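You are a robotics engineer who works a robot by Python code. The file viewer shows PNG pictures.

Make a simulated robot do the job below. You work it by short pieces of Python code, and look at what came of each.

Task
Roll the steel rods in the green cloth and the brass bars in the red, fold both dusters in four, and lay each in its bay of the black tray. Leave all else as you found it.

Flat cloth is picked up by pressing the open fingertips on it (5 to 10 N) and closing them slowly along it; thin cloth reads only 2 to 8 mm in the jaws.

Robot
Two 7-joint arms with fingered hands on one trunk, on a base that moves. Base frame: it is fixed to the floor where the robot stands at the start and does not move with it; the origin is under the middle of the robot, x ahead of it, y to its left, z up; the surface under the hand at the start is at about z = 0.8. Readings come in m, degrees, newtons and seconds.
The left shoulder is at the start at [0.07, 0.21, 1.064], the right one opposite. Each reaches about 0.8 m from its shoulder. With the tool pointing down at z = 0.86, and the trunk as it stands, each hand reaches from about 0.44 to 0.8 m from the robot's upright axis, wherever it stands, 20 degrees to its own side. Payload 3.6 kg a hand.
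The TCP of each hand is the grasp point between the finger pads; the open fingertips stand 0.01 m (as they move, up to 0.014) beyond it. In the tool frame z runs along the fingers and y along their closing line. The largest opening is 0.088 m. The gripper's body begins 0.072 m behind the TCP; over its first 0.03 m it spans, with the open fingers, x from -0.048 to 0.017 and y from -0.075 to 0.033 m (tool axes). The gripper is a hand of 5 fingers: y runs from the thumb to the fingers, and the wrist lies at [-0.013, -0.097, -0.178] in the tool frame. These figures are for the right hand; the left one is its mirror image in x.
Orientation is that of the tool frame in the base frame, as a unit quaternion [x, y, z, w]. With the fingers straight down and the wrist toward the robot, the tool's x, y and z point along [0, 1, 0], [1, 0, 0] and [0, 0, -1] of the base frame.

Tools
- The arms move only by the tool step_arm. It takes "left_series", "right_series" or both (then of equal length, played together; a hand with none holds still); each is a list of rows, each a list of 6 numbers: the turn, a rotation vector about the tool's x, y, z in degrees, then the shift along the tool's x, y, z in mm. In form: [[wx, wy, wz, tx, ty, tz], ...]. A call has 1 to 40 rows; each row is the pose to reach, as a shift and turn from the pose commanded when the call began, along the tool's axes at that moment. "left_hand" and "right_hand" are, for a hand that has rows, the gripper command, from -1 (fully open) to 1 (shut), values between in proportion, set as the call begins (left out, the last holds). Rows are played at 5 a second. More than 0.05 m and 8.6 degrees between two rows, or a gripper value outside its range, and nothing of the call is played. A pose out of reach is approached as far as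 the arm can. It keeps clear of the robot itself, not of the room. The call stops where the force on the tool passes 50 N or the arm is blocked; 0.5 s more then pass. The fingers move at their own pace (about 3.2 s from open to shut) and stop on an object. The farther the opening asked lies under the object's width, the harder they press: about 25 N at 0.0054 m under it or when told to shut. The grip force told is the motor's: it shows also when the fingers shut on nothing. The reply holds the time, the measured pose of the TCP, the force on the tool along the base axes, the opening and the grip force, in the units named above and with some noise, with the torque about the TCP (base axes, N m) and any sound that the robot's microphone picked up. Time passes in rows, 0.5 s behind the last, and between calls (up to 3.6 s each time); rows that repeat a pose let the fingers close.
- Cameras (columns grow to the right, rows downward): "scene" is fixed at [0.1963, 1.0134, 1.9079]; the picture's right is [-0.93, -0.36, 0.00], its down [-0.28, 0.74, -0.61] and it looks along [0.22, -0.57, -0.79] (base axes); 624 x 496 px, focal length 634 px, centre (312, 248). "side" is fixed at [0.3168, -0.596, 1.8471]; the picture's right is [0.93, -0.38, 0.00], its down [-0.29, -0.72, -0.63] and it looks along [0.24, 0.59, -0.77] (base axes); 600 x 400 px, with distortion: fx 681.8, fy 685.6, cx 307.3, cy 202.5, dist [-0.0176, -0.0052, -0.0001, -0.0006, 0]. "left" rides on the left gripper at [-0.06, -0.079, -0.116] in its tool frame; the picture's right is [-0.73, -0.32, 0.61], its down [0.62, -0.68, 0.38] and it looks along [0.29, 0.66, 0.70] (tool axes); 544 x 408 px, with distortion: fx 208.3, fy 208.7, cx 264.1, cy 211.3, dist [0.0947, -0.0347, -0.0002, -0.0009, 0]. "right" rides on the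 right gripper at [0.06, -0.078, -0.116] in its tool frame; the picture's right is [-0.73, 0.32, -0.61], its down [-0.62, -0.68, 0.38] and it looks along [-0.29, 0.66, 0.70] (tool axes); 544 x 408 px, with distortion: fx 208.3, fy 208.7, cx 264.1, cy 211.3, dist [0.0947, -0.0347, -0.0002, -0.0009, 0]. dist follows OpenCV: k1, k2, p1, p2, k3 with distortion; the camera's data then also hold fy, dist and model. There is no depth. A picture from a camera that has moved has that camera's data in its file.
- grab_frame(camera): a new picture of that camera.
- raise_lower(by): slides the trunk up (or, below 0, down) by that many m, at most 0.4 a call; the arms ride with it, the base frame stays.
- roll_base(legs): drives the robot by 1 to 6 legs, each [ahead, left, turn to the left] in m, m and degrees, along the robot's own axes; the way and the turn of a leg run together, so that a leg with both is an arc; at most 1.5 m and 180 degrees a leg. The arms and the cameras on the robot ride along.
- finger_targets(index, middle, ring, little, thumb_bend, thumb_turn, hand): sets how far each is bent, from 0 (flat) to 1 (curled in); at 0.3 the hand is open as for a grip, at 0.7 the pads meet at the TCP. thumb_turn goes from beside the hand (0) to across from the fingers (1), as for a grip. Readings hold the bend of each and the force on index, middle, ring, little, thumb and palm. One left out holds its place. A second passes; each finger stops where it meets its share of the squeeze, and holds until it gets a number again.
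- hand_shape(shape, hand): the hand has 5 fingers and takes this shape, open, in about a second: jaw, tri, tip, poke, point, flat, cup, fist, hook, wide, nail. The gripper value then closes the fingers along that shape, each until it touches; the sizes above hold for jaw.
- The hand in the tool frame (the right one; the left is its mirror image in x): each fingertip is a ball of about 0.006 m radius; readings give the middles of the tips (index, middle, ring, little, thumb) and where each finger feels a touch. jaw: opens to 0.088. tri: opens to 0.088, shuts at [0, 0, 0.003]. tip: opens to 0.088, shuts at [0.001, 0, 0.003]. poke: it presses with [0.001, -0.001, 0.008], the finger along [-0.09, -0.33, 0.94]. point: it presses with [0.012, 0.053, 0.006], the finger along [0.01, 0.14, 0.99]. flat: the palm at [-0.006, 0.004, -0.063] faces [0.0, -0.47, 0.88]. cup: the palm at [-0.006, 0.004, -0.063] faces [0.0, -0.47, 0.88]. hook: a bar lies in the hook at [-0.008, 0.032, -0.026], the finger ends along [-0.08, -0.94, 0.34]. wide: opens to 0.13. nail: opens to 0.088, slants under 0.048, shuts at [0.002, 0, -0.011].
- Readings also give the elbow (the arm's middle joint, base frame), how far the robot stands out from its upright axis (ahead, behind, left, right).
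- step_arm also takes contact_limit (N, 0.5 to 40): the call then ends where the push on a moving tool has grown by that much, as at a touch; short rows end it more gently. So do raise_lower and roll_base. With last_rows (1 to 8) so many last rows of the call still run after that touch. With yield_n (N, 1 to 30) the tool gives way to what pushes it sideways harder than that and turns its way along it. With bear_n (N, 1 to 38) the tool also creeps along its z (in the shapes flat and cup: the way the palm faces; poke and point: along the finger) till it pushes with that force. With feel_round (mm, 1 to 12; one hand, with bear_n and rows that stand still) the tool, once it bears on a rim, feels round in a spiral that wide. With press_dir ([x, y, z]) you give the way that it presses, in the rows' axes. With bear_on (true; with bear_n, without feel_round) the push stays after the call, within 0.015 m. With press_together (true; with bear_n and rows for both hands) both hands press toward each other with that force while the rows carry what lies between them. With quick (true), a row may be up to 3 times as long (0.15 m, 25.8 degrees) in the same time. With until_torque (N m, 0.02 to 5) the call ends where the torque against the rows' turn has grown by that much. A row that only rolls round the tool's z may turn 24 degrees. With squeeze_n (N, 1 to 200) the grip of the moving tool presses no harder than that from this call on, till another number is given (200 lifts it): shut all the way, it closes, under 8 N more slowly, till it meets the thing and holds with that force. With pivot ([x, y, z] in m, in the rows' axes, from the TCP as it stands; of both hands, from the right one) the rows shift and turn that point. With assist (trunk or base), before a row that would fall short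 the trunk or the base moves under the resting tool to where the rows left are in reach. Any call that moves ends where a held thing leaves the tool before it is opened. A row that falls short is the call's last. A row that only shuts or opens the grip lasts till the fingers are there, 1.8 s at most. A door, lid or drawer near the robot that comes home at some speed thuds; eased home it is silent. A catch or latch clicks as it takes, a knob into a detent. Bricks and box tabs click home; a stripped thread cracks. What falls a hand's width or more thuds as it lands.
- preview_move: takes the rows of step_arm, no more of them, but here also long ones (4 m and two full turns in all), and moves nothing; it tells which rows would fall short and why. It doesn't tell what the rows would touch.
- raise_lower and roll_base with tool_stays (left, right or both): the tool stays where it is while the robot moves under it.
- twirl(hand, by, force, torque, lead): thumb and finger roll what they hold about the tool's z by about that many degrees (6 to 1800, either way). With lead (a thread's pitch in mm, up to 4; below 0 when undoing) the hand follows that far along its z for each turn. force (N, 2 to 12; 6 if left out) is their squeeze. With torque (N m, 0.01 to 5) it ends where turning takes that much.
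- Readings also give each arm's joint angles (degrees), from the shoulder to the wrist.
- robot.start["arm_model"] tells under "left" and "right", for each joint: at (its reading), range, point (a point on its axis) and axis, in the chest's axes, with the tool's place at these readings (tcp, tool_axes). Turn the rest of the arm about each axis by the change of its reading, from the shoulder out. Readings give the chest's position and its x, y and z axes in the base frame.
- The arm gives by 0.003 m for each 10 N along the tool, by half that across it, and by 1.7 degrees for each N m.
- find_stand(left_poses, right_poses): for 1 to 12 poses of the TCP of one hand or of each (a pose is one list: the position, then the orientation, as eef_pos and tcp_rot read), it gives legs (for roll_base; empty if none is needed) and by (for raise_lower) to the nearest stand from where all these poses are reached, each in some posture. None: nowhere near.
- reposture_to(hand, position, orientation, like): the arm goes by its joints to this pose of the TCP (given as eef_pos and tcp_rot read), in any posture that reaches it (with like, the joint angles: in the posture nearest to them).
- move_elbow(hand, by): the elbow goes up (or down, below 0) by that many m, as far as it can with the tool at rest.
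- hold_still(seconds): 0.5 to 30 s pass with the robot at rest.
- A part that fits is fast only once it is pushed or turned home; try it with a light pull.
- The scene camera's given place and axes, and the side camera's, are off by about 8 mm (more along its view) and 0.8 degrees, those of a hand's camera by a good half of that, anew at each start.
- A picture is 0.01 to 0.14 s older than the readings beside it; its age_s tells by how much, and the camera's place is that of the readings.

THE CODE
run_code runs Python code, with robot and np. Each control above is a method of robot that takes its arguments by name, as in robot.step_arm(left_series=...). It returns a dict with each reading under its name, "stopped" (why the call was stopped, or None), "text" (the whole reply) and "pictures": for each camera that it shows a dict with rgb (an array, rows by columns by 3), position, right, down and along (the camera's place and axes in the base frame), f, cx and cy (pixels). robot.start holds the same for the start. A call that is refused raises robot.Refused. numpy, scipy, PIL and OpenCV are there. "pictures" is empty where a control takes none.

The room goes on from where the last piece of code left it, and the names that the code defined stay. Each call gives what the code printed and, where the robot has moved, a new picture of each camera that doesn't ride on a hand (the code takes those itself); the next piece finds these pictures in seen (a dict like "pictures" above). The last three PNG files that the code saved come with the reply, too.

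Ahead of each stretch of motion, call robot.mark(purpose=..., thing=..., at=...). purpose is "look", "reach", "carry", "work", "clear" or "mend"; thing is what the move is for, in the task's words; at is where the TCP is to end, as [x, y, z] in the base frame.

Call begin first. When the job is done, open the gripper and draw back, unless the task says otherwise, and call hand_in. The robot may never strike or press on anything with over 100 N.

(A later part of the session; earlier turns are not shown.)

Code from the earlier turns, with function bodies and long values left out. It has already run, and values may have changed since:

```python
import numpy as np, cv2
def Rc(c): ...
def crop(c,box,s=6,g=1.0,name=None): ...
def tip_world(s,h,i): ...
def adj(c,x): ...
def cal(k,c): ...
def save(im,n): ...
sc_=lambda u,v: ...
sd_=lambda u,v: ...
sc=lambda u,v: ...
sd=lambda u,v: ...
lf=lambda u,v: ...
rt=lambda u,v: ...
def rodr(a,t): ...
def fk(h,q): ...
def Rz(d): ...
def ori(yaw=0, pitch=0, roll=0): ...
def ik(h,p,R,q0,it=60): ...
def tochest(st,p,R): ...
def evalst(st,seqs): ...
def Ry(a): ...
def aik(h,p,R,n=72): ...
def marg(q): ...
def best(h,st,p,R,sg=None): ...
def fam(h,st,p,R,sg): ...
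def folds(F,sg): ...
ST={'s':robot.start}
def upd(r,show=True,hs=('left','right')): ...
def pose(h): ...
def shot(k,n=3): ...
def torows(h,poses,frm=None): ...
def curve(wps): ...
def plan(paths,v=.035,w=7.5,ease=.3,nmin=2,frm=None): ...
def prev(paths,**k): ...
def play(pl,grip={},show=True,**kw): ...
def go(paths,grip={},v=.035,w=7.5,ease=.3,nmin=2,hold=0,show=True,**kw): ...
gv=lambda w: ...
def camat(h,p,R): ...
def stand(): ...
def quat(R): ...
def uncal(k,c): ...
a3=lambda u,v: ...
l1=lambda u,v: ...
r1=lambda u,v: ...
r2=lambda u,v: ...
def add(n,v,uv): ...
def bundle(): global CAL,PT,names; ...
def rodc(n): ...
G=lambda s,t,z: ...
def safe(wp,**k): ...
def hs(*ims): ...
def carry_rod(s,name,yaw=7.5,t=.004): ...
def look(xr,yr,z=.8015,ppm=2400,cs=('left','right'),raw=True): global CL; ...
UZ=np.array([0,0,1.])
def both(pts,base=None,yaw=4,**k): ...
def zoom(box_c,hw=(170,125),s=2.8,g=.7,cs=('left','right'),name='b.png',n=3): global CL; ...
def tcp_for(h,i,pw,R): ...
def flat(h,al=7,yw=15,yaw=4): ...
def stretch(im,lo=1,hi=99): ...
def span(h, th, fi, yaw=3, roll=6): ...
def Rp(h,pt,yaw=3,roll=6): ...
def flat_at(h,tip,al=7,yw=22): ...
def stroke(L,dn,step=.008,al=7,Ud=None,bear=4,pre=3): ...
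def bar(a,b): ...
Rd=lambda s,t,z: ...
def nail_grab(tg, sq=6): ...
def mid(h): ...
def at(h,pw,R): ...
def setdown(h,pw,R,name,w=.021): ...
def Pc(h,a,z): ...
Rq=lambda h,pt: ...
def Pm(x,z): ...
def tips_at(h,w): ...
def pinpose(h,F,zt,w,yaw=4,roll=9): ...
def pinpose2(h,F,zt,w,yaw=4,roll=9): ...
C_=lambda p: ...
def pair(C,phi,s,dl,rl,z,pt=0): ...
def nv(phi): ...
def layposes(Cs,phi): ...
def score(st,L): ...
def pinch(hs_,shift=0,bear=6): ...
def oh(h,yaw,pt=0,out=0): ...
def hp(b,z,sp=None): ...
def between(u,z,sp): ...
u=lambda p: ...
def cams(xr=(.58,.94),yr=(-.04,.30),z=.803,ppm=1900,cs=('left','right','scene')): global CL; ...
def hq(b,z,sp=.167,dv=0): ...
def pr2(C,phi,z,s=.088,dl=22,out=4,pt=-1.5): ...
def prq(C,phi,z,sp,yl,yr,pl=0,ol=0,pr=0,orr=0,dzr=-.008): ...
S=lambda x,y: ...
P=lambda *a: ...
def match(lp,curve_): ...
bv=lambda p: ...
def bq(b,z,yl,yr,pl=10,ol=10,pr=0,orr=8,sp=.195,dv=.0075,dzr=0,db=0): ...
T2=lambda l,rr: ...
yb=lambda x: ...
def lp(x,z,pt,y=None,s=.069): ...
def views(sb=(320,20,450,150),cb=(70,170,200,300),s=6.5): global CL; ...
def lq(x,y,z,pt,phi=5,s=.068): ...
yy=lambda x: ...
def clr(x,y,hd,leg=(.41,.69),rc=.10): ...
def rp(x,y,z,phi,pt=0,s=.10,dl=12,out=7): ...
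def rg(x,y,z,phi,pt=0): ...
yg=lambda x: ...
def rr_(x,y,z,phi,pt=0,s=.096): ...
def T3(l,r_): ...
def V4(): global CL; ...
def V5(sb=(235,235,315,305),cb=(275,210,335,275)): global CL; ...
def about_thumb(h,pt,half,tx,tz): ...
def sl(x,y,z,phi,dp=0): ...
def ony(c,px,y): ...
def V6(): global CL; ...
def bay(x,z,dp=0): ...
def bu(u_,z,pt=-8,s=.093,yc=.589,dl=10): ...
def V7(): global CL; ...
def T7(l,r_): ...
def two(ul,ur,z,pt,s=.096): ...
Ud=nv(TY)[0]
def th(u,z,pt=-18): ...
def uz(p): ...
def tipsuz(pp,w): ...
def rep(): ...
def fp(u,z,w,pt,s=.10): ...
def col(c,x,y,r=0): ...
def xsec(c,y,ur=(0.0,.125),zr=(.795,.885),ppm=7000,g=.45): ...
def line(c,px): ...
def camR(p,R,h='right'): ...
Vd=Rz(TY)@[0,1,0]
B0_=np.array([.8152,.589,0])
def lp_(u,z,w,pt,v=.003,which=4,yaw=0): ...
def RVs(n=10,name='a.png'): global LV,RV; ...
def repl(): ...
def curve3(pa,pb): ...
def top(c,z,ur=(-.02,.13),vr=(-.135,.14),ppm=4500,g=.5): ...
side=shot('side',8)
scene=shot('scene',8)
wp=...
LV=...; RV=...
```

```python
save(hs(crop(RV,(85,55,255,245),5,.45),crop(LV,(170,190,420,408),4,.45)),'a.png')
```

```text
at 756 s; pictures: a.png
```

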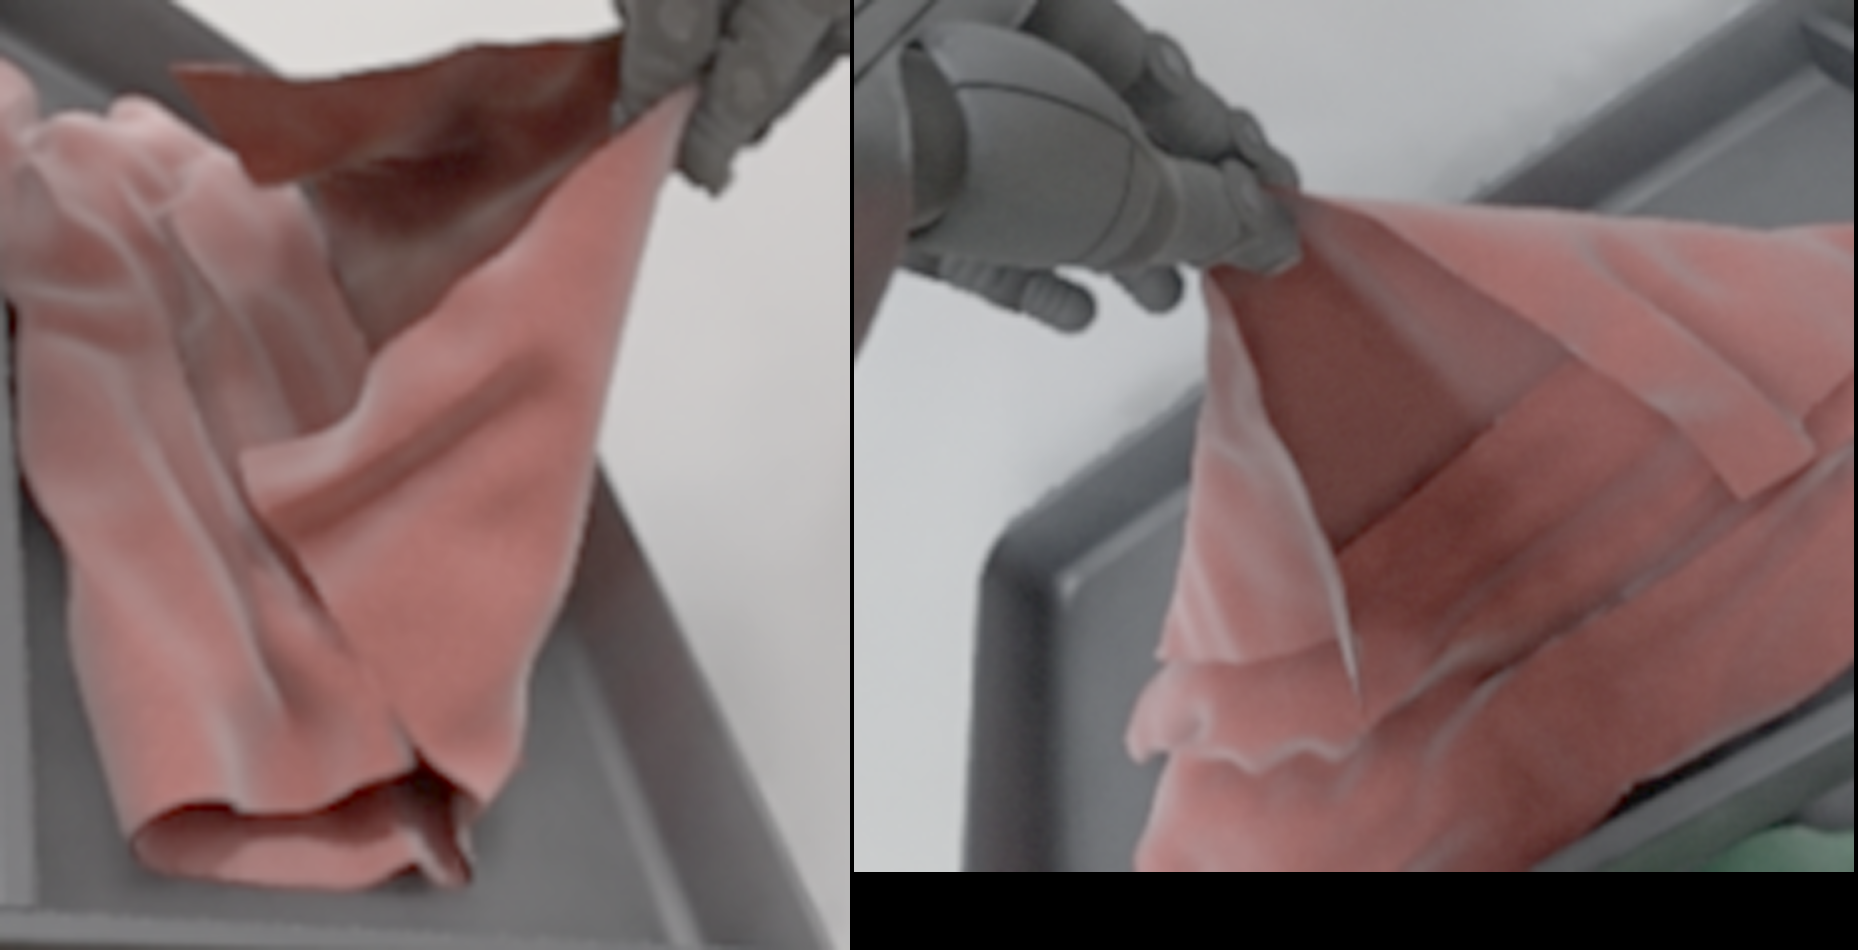

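```python
wp={'left':[lp_(.100,.906,0,-17,v=-.007,which=None,yaw=-1),lp_(.122,.894,0,-18,v=-.008,which=None,yaw=-3),lp_(.137,.881,0,-18,v=-.009,which=None,yaw=-5)]}
if safe(wp,v=.012):
    robot.mark(purpose='work',thing='red cloth with the brass bars',at=[float(x) for x in wp['left'][-1][0]])
    go(wp,v=.012,hold=0,contact_limit=8)
    repl()
    RV=shot('right',8);LV=shot('left',8)
    save(hs(crop(RV,(85,55,255,245),5,.45),crop(LV,(190,190,480,408),3.6,.45)),'a.png')
    save(np.vstack([top(LV,.818),top(RV,.818)]),'b.png')
```

```text
t 759.9 stopped: None
  left [0.9526 0.5929 0.8811] ypr [ -2.5 -17.7  -7.2] F [-0.3, 0.1, 0.1] w 0.0 g 17.9 [0.0, 0.0, 0.1, 0.1, 0.1, 0.0] q [77.6, 9.4, -81.1, 36.9, 77.4, -28.9, 8.1]
None None [(0.1397, 0.5857, 0.8783), (0.1414, 0.5982, 0.8756), (0.1407, 0.6154, 0.8782), (0.135, 0.592, 0.876)]
at 760 s; pictures: scene, side, a.png, b.png
```

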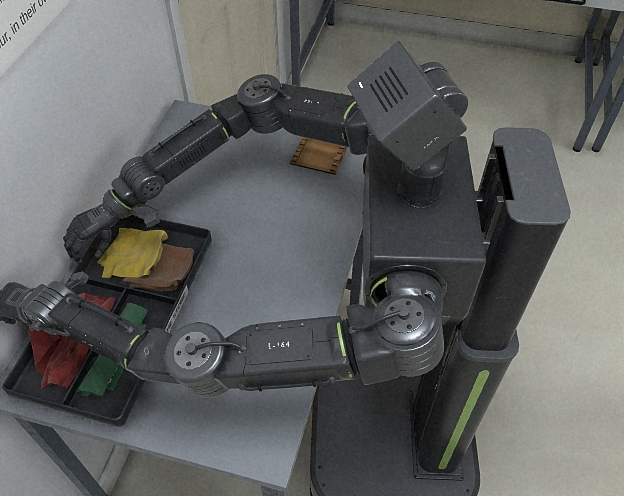

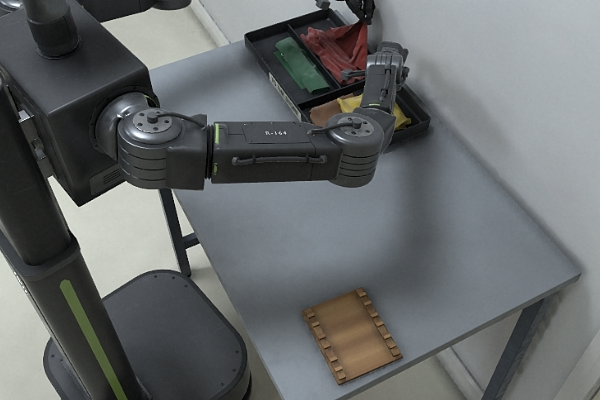

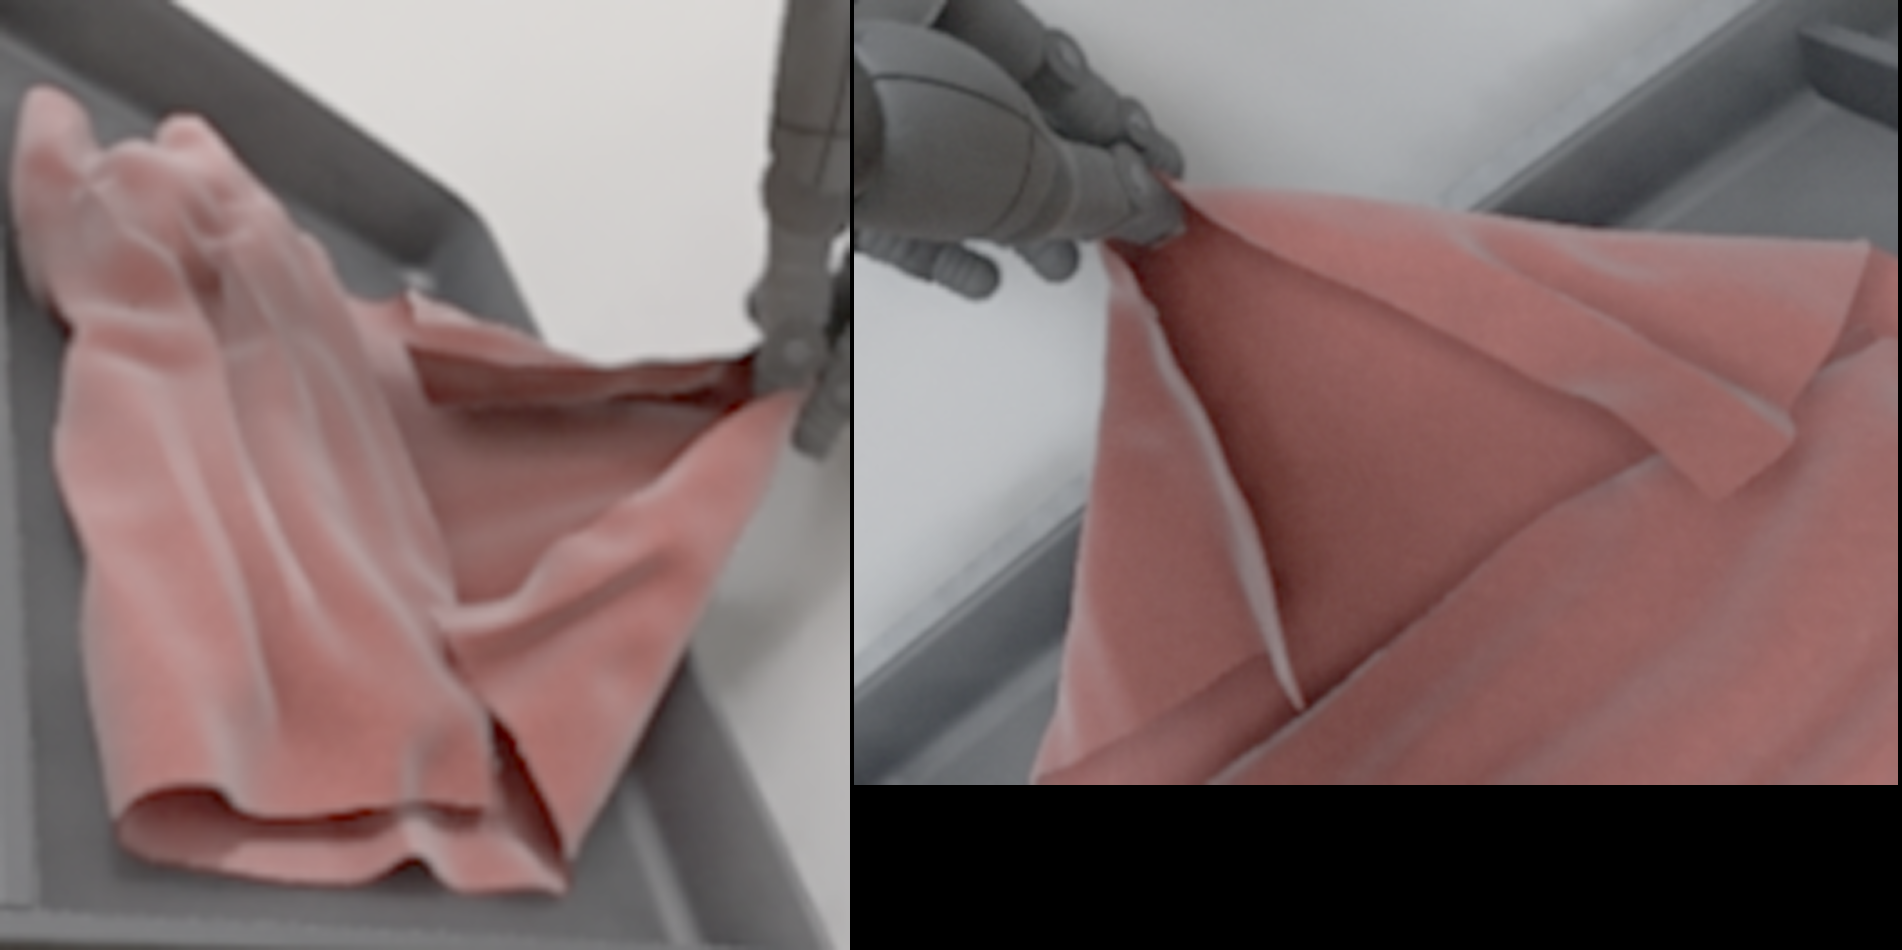

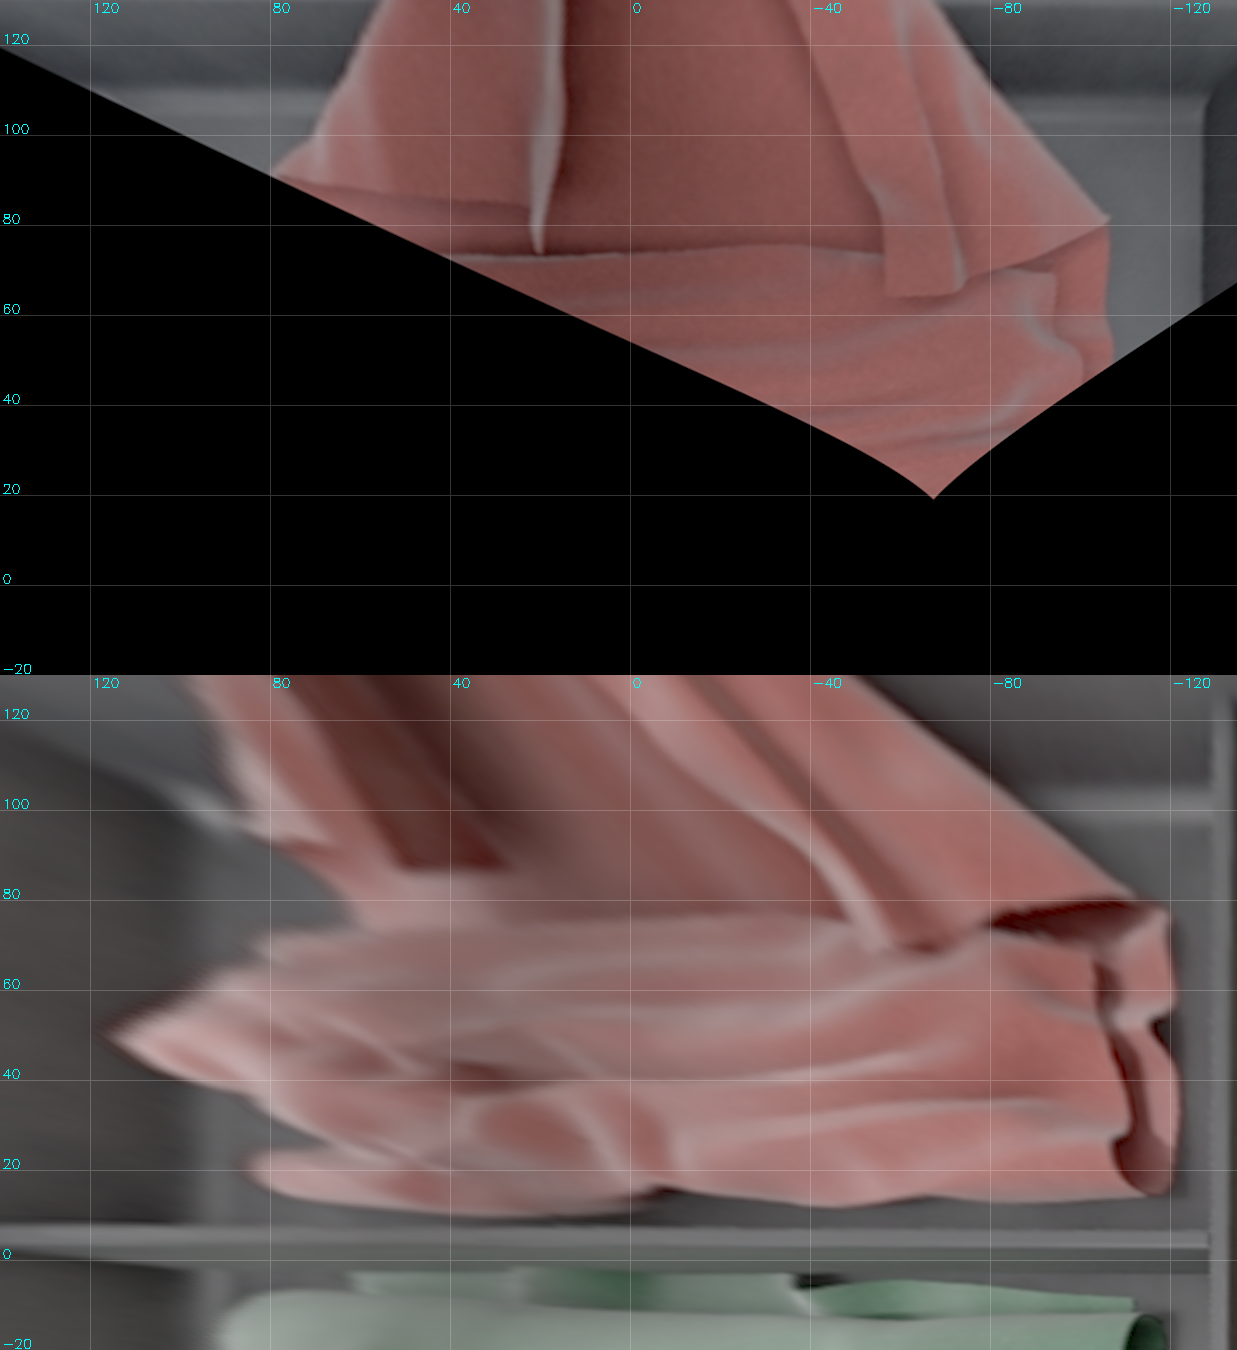

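```python
def rp_(u,z,w,pt,v=0.,which=4,yaw=20,out=7):
    R=oh('right',yaw,pt,out)
    T=[[.005,.006+w/2,.003],[-.009,.006+w/2,.003],[-.023,.006+w/2,0],[-.036,.007+w/2,-.010],[0,-.006-w/2,.003]]
    t=np.array(T[which]) if which is not None else np.zeros(3)
    return (B0_+u*Ud+v*Vd+z*UZ-R@t,R)
def uvz(p):
    d=np.array(p)-B0_;return (round(float(d@Ud),4),round(float(d@Vd),4),round(float(p[2]),4))
def repr_(h='right'):
    r=ST['s'];print(h,r.get(h+'_mean force'),r.get(h+'_touch'),[uvz(tip_world(r,h,i)) for i in (0,1,2,3,4)])
repr_()
wp={'right':[rp_(.05,.866,0,-26,v=-.14,yaw=45,out=3),rp_(.024,.860,0,-30,v=-.06,yaw=32),rp_(.021,.842,0,-31,v=.005,yaw=22),rp_(.021,.834,0,-31,v=.012,yaw=20)]}
print(safe(wp,v=.025))
full={'right':wp['right']+[rp_(.021,.826,0,-31,v=.012,yaw=20),rp_(.05,.826,0,-31,v=.012,yaw=20),rp_(.072,.826,0,-31,v=.012,yaw=20)]}
print(safe(full,v=.025))
for p,R in full['right'][-3:]:
    print('cam',uvz(p+R@[.06,-.078,-.116]),'wrist',uvz(p+R@[-.013,-.097,-.178]),'back',uvz(p+R@[0,.01,-.11]),'knuckle',uvz(p+R@[0,.035,-.07]))
p,R=pose('left');print('Lcam',uvz(p+R@[-.06,-.079,-.116]),'Lwrist',uvz(p+R@[.013,-.097,-.178]),'Lthumbbase',uvz(p+R@[0,-.057,-.07]))
print(robot.preview_move(right_series=torows('right',plan(full,v=.025)['right']))['text'])
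```

```text
right None None [(0.1014, -0.1485, 0.867), (0.1113, -0.157, 0.866), (0.1218, -0.1673, 0.8702), (0.1296, -0.1768, 0.8802), (0.0797, -0.1807, 0.852)]
True
True
cam (-0.1111, 0.0307, 0.8977) wrist (-0.138, -0.0567, 0.9319) back (-0.0188, -0.0117, 0.9303) knuckle (0.0212, 0.0015, 0.9091)
cam (-0.0821, 0.0307, 0.8977) wrist (-0.109, -0.0567, 0.9319) back (0.0102, -0.0117, 0.9303) knuckle (0.0502, 0.0015, 0.9091)
cam (-0.0601, 0.0307, 0.8977) wrist (-0.087, -0.0567, 0.9319) back (0.0322, -0.0117, 0.9303) knuckle (0.0722, 0.0015, 0.9091)
Lcam (0.0196, -0.038, 0.9739) Lwrist (-0.0023, 0.0459, 1.0183) Lthumbbase (0.0637, 0.0102, 0.9299)
every row is in reach
right fingertips at the last pose, as now bent (base frame): [[0.906, 0.619, 0.839], [0.911, 0.606, 0.837], [0.915, 0.592, 0.839], [0.915, 0.578, 0.847], [0.873, 0.604, 0.819]]
at 760 s; pictures: scene, side
```

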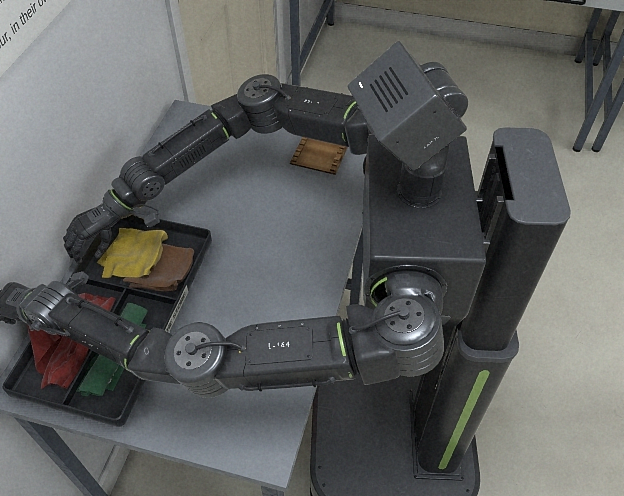

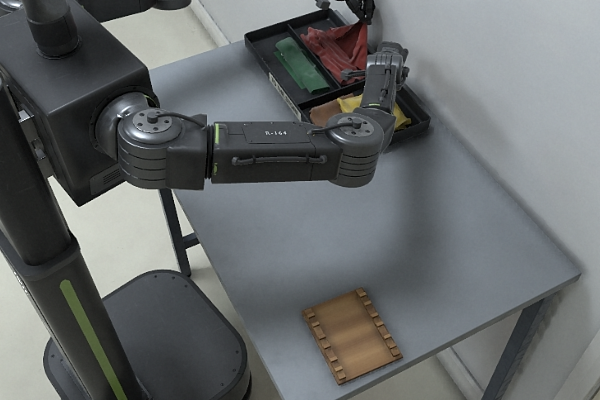

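```python
wp={'right':[rp_(.05,.868,0,-28,v=-.14,yaw=45,out=3),rp_(.025,.861,0,-34,v=-.065,yaw=33),rp_(.022,.846,0,-36,v=-.003,yaw=23),rp_(.022,.835,0,-36,v=.012,yaw=20)]}
if safe(wp,v=.022):
    robot.mark(purpose='reach',thing='red cloth, inner flap',at=[float(x) for x in wp['right'][-1][0]])
    go(wp,grip={'right':1},v=.022,hold=0)
    repr_()
    RV=shot('right',8);LV=shot('left',8)
    save(hs(crop(RV,(100,130,420,408),3.2,.45),crop(LV,(190,150,544,408),2.8,.45)),'a.png')
    save(top(RV,.820),'b.png')
```

```text
t 763.3 stopped: None
  right [0.8377 0.604  0.8402] ypr [ 15.  -35.7   8.4] F [-0.7, -1.5, -0.5] w 0.0 g 2.9 [0.0, 0.0, 0.0, 0.0, 0.0, 0.0] q [48.9, -0.5, -64.7, 69.7, -24.2, -57.7, 80.6]
right None None [(0.0244, 0.0194, 0.8395), (0.0283, 0.0054, 0.8373), (0.0313, -0.0089, 0.8379), (0.0299, -0.0235, 0.8454), (0.0202, 0.0107, 0.8347)]
at 763 s; pictures: scene, side, b.png
```

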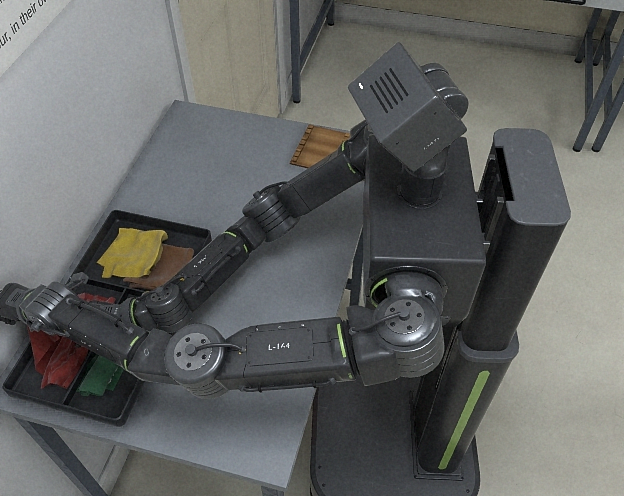

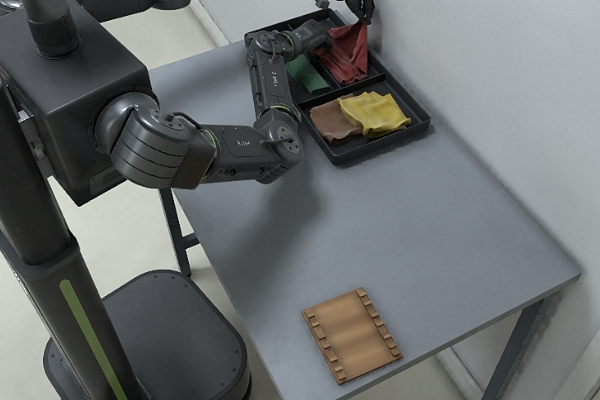

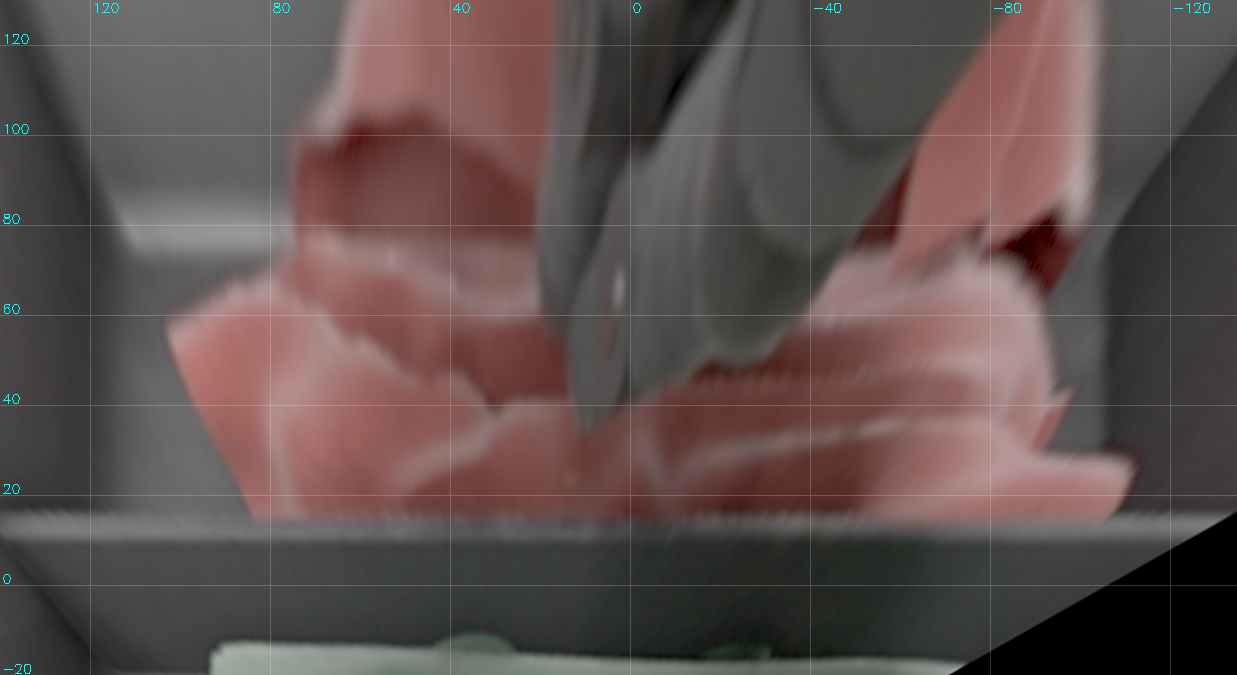

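```python
save(hs(crop(RV,(100,130,420,408),3.2,.45),crop(LV,(190,150,544,408),2.6,.45)),'a.png')
side=shot('side',8)
save(crop(side,(285,0,395,100),8,.65),'b.png')
```

```text
at 763 s; pictures: a.png, b.png
```

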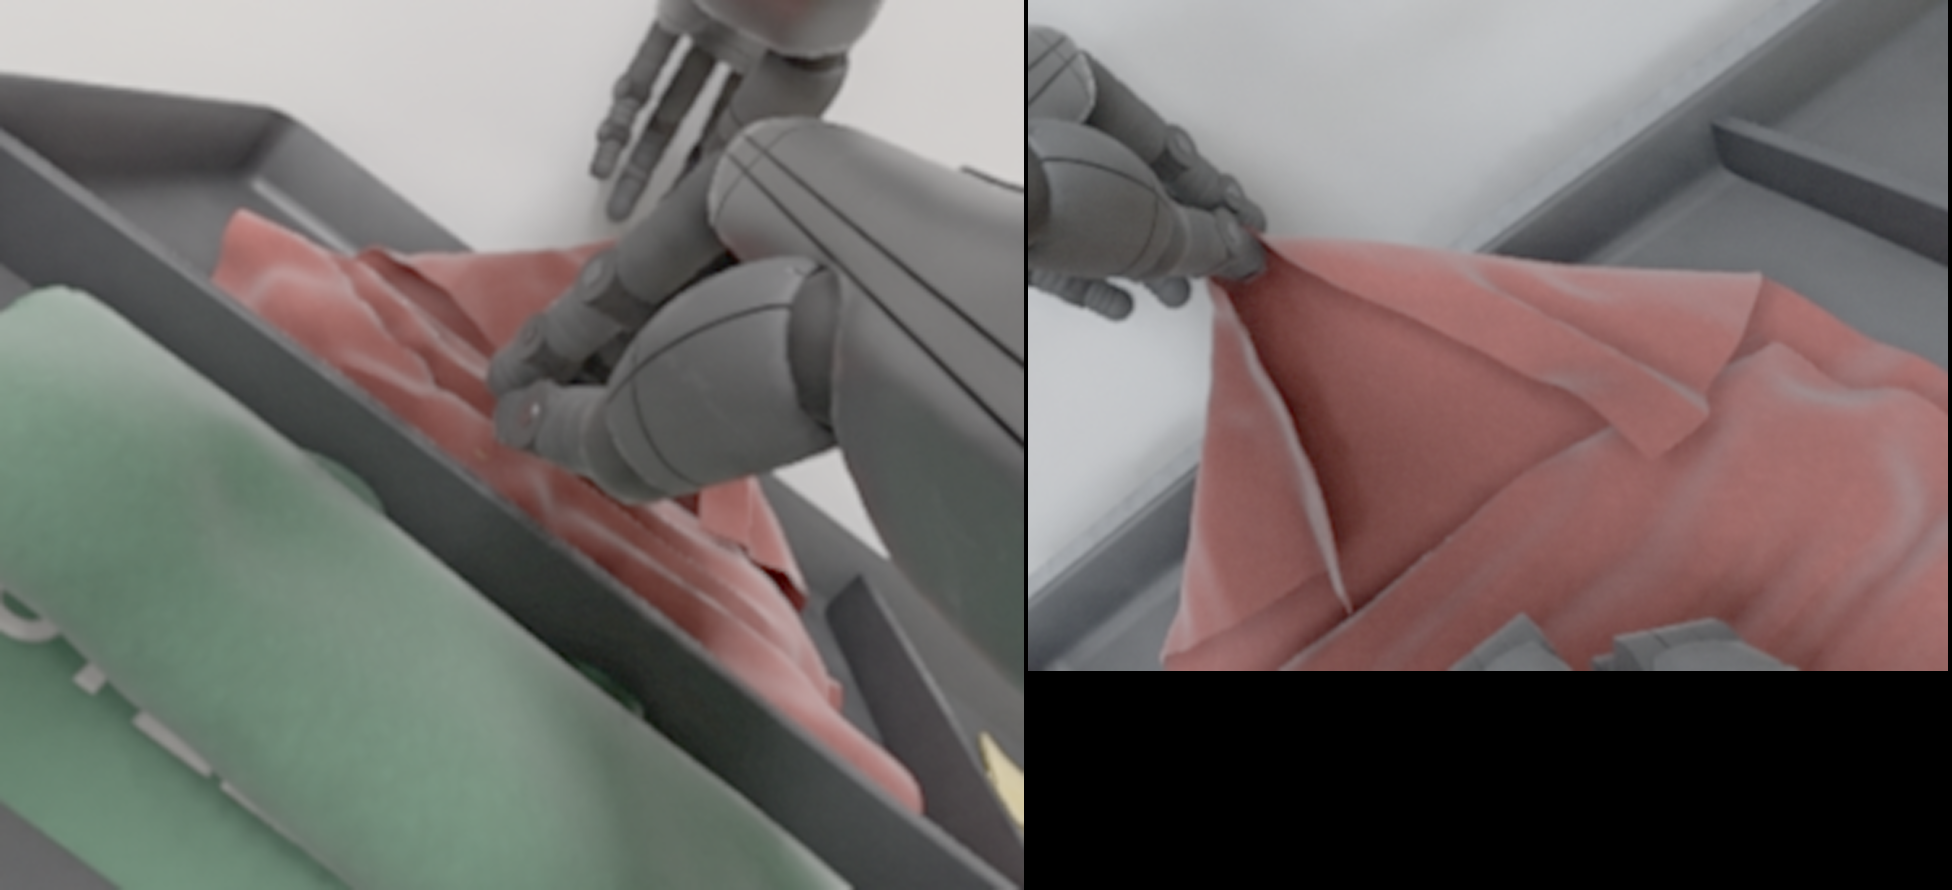

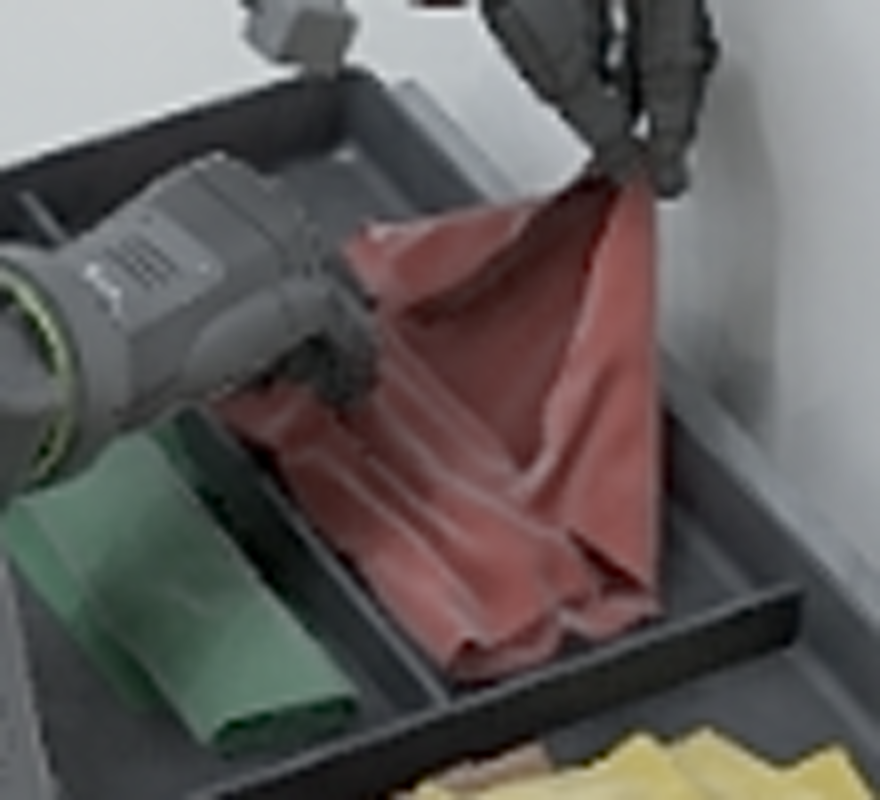

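```python
wp={'right':[rp_(.023,.8225,0,-36,v=.012,yaw=20)]}
robot.mark(purpose='work',thing='red cloth, inner flap',at=[float(x) for x in wp['right'][-1][0]])
go(wp,v=.002,ease=0,contact_limit=3)
repr_()
RV=shot('right',8);LV=shot('left',8)
save(hs(crop(RV,(140,170,420,408),3.6,.45),crop(LV,(190,150,544,408),2.6,.45)),'a.png')
```

```text
t 766.3 stopped: None
  right [0.841  0.6032 0.8287] ypr [ 15.1 -35.8   8.4] F [-0.8, -0.4, -0.2] w 0.0 g 12.4 [0.0, 0.0, 0.1, 0.0, 0.0, 0.0] q [48.3, -0.8, -64.8, 67.5, -25.5, -55.9, 82.0]
right None None [(0.0277, 0.0178, 0.8279), (0.0332, 0.0049, 0.825), (0.0311, -0.0106, 0.8248), (0.0302, -0.0254, 0.8327), (0.0269, 0.0098, 0.8271)]
at 766 s; pictures: scene, side, a.png
```

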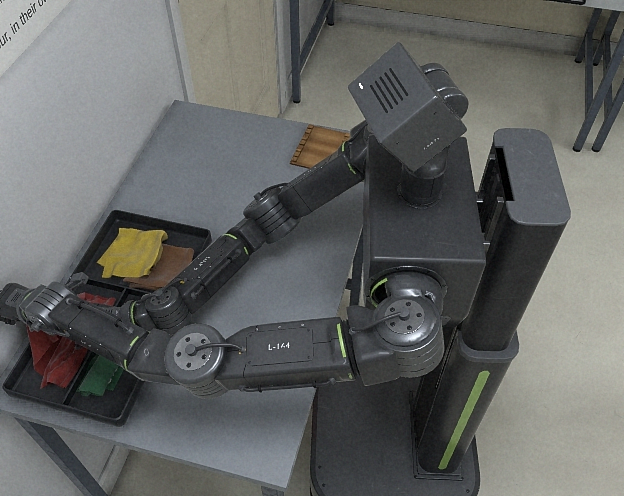

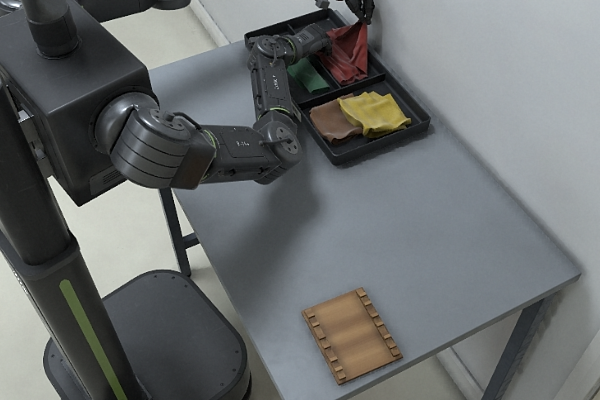

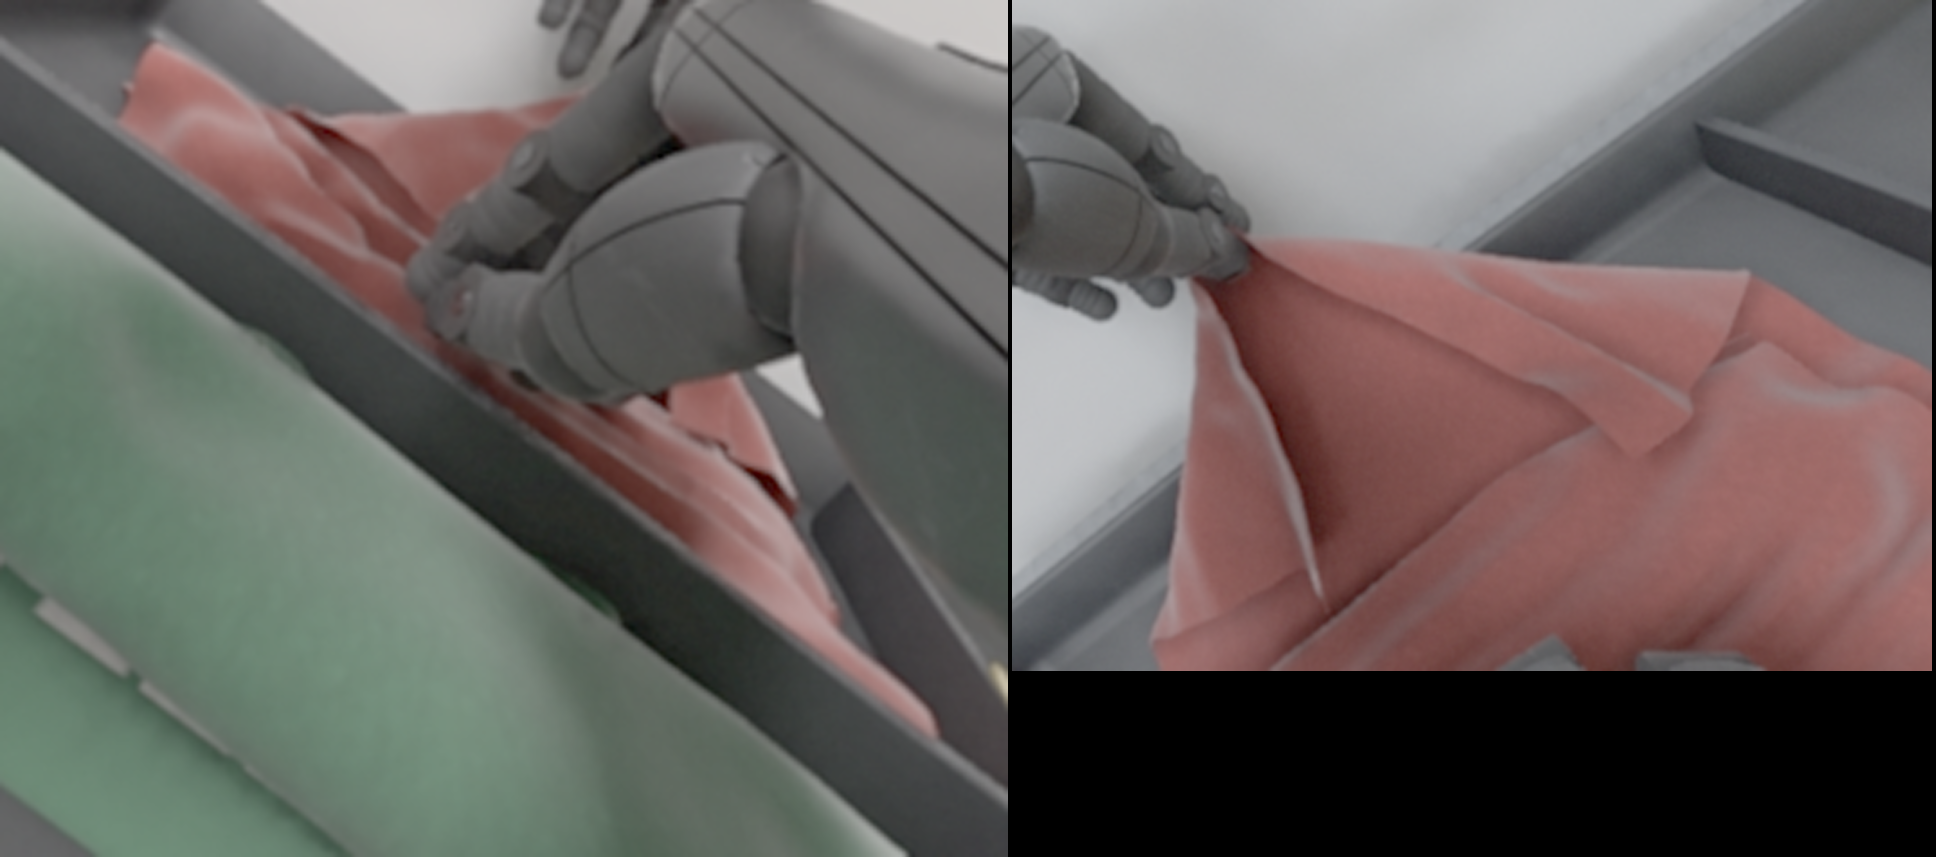

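```python
p,R=pose('right')
wp={'right':[(p-UZ*.005,R)]}
go(wp,v=.001,ease=0,contact_limit=3)
repr_();print(ST['s']['text'][:600])
```

```text
t 767.6 stopped: stopped in row 4 (right hand): the force on the tool changed by as much as was asked; the commanded pose now lies on the row's line, as far along as the tool got
  right [0.8415 0.6023 0.8282] ypr [ 15.1 -35.8   8.4] F [-0.7, 0.3, 0.4] w 0.0 g 18.1 [0.0, 0.0, 0.0, 0.1, 0.0, 0.0] q [48.2, -0.7, -64.7, 67.5, -25.6, -55.8, 81.9]
right None None [(0.0258, 0.015, 0.8265), (0.0343, 0.0072, 0.826), (0.0332, -0.0114, 0.8242), (0.0306, -0.0263, 0.8322), (0.0295, 0.0102, 0.8277)]
clock: 767.6
left_eef_pos: [0.9521, 0.5938, 0.8811]
left_tcp_rot: [0.719, 0.675, 0.061, 0.154]
left_wrist_force: [-0.4, 0.2, 0.5]
left_ft_torque: [0.0, 0.11, -0.02]
left_width: 0.0
left_finger_force: 18.2
left_shape: jaw
left_bend: [0.67, 0.7, 0.72, 0.72, 0.7, 1.0]
left_finger forces: [0.0, 0.1, 0.1, 0.0, 0.1, 0.0]
left_fingertips: [[-0.0065, 0.0025, 0.0046], [0.0062, 0.0017, 0.0056], [0.0227, -0.0004, 0.0001], [0.0363, -0.0002, -0.0099], [-0.0005, -0.0035, 0.0043]]
left_joint angles: [77.6, 9.4, -81.1, 36.9, 77.5, -29.0, 8.1]
left_elbow: [0.515, 0.652, 1.056]
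right_eef_pos: [0.8415, 0.6023, 0
at 768 s; pictures: scene, side
```

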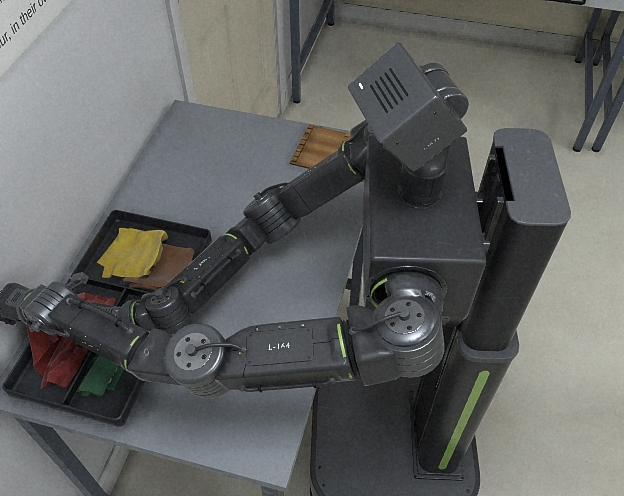

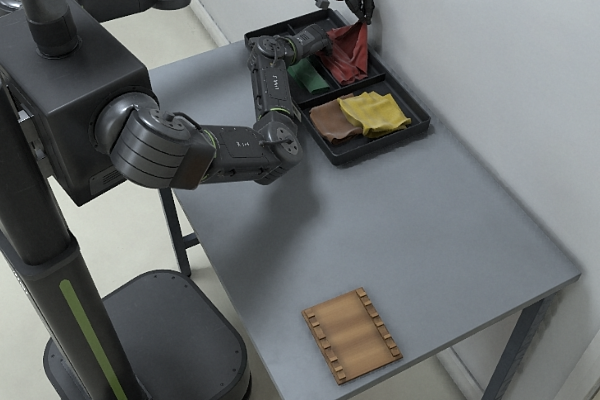

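```python
p,R=pose('right')
wp={'right':[(p+Ud*.004-UZ*.0008,R),(p+Ud*.02-UZ*.001,R),(p+Ud*.038-UZ*.001,R)]}
robot.mark(purpose='work',thing='red cloth, inner flap',at=[float(x) for x in wp['right'][-1][0]])
go(wp,v=.004,ease=0,contact_limit=7)
repr_()
RV=shot('right',8);LV=shot('left',8);side=shot('side',6)
save(hs(crop(RV,(140,170,420,408),3.6,.45),crop(LV,(190,150,544,408),2.6,.45)),'a.png')
save(crop(side,(285,0,395,100),8,.65),'b.png')
```

```text
t 770.1 stopped: None
  right [0.8792 0.6064 0.8284] ypr [ 15.  -35.8   8.3] F [-3.4, -0.6, 2.1] w 0.0 g 4.7 [0.0, 0.1, 0.7, 0.0, 0.0, 0.0] q [58.1, -1.4, -75.2, 55.8, -18.2, -50.8, 91.3]
right None [None, None, [-0.0266, -0.0052, 0.0051], None, None] [(0.0638, 0.0159, 0.8261), (0.0709, 0.0025, 0.8243), (0.0677, -0.0116, 0.8245), (0.0684, -0.0257, 0.8325), (0.0671, 0.0093, 0.8276)]
at 771 s; pictures: scene, side, a.png, b.png
```

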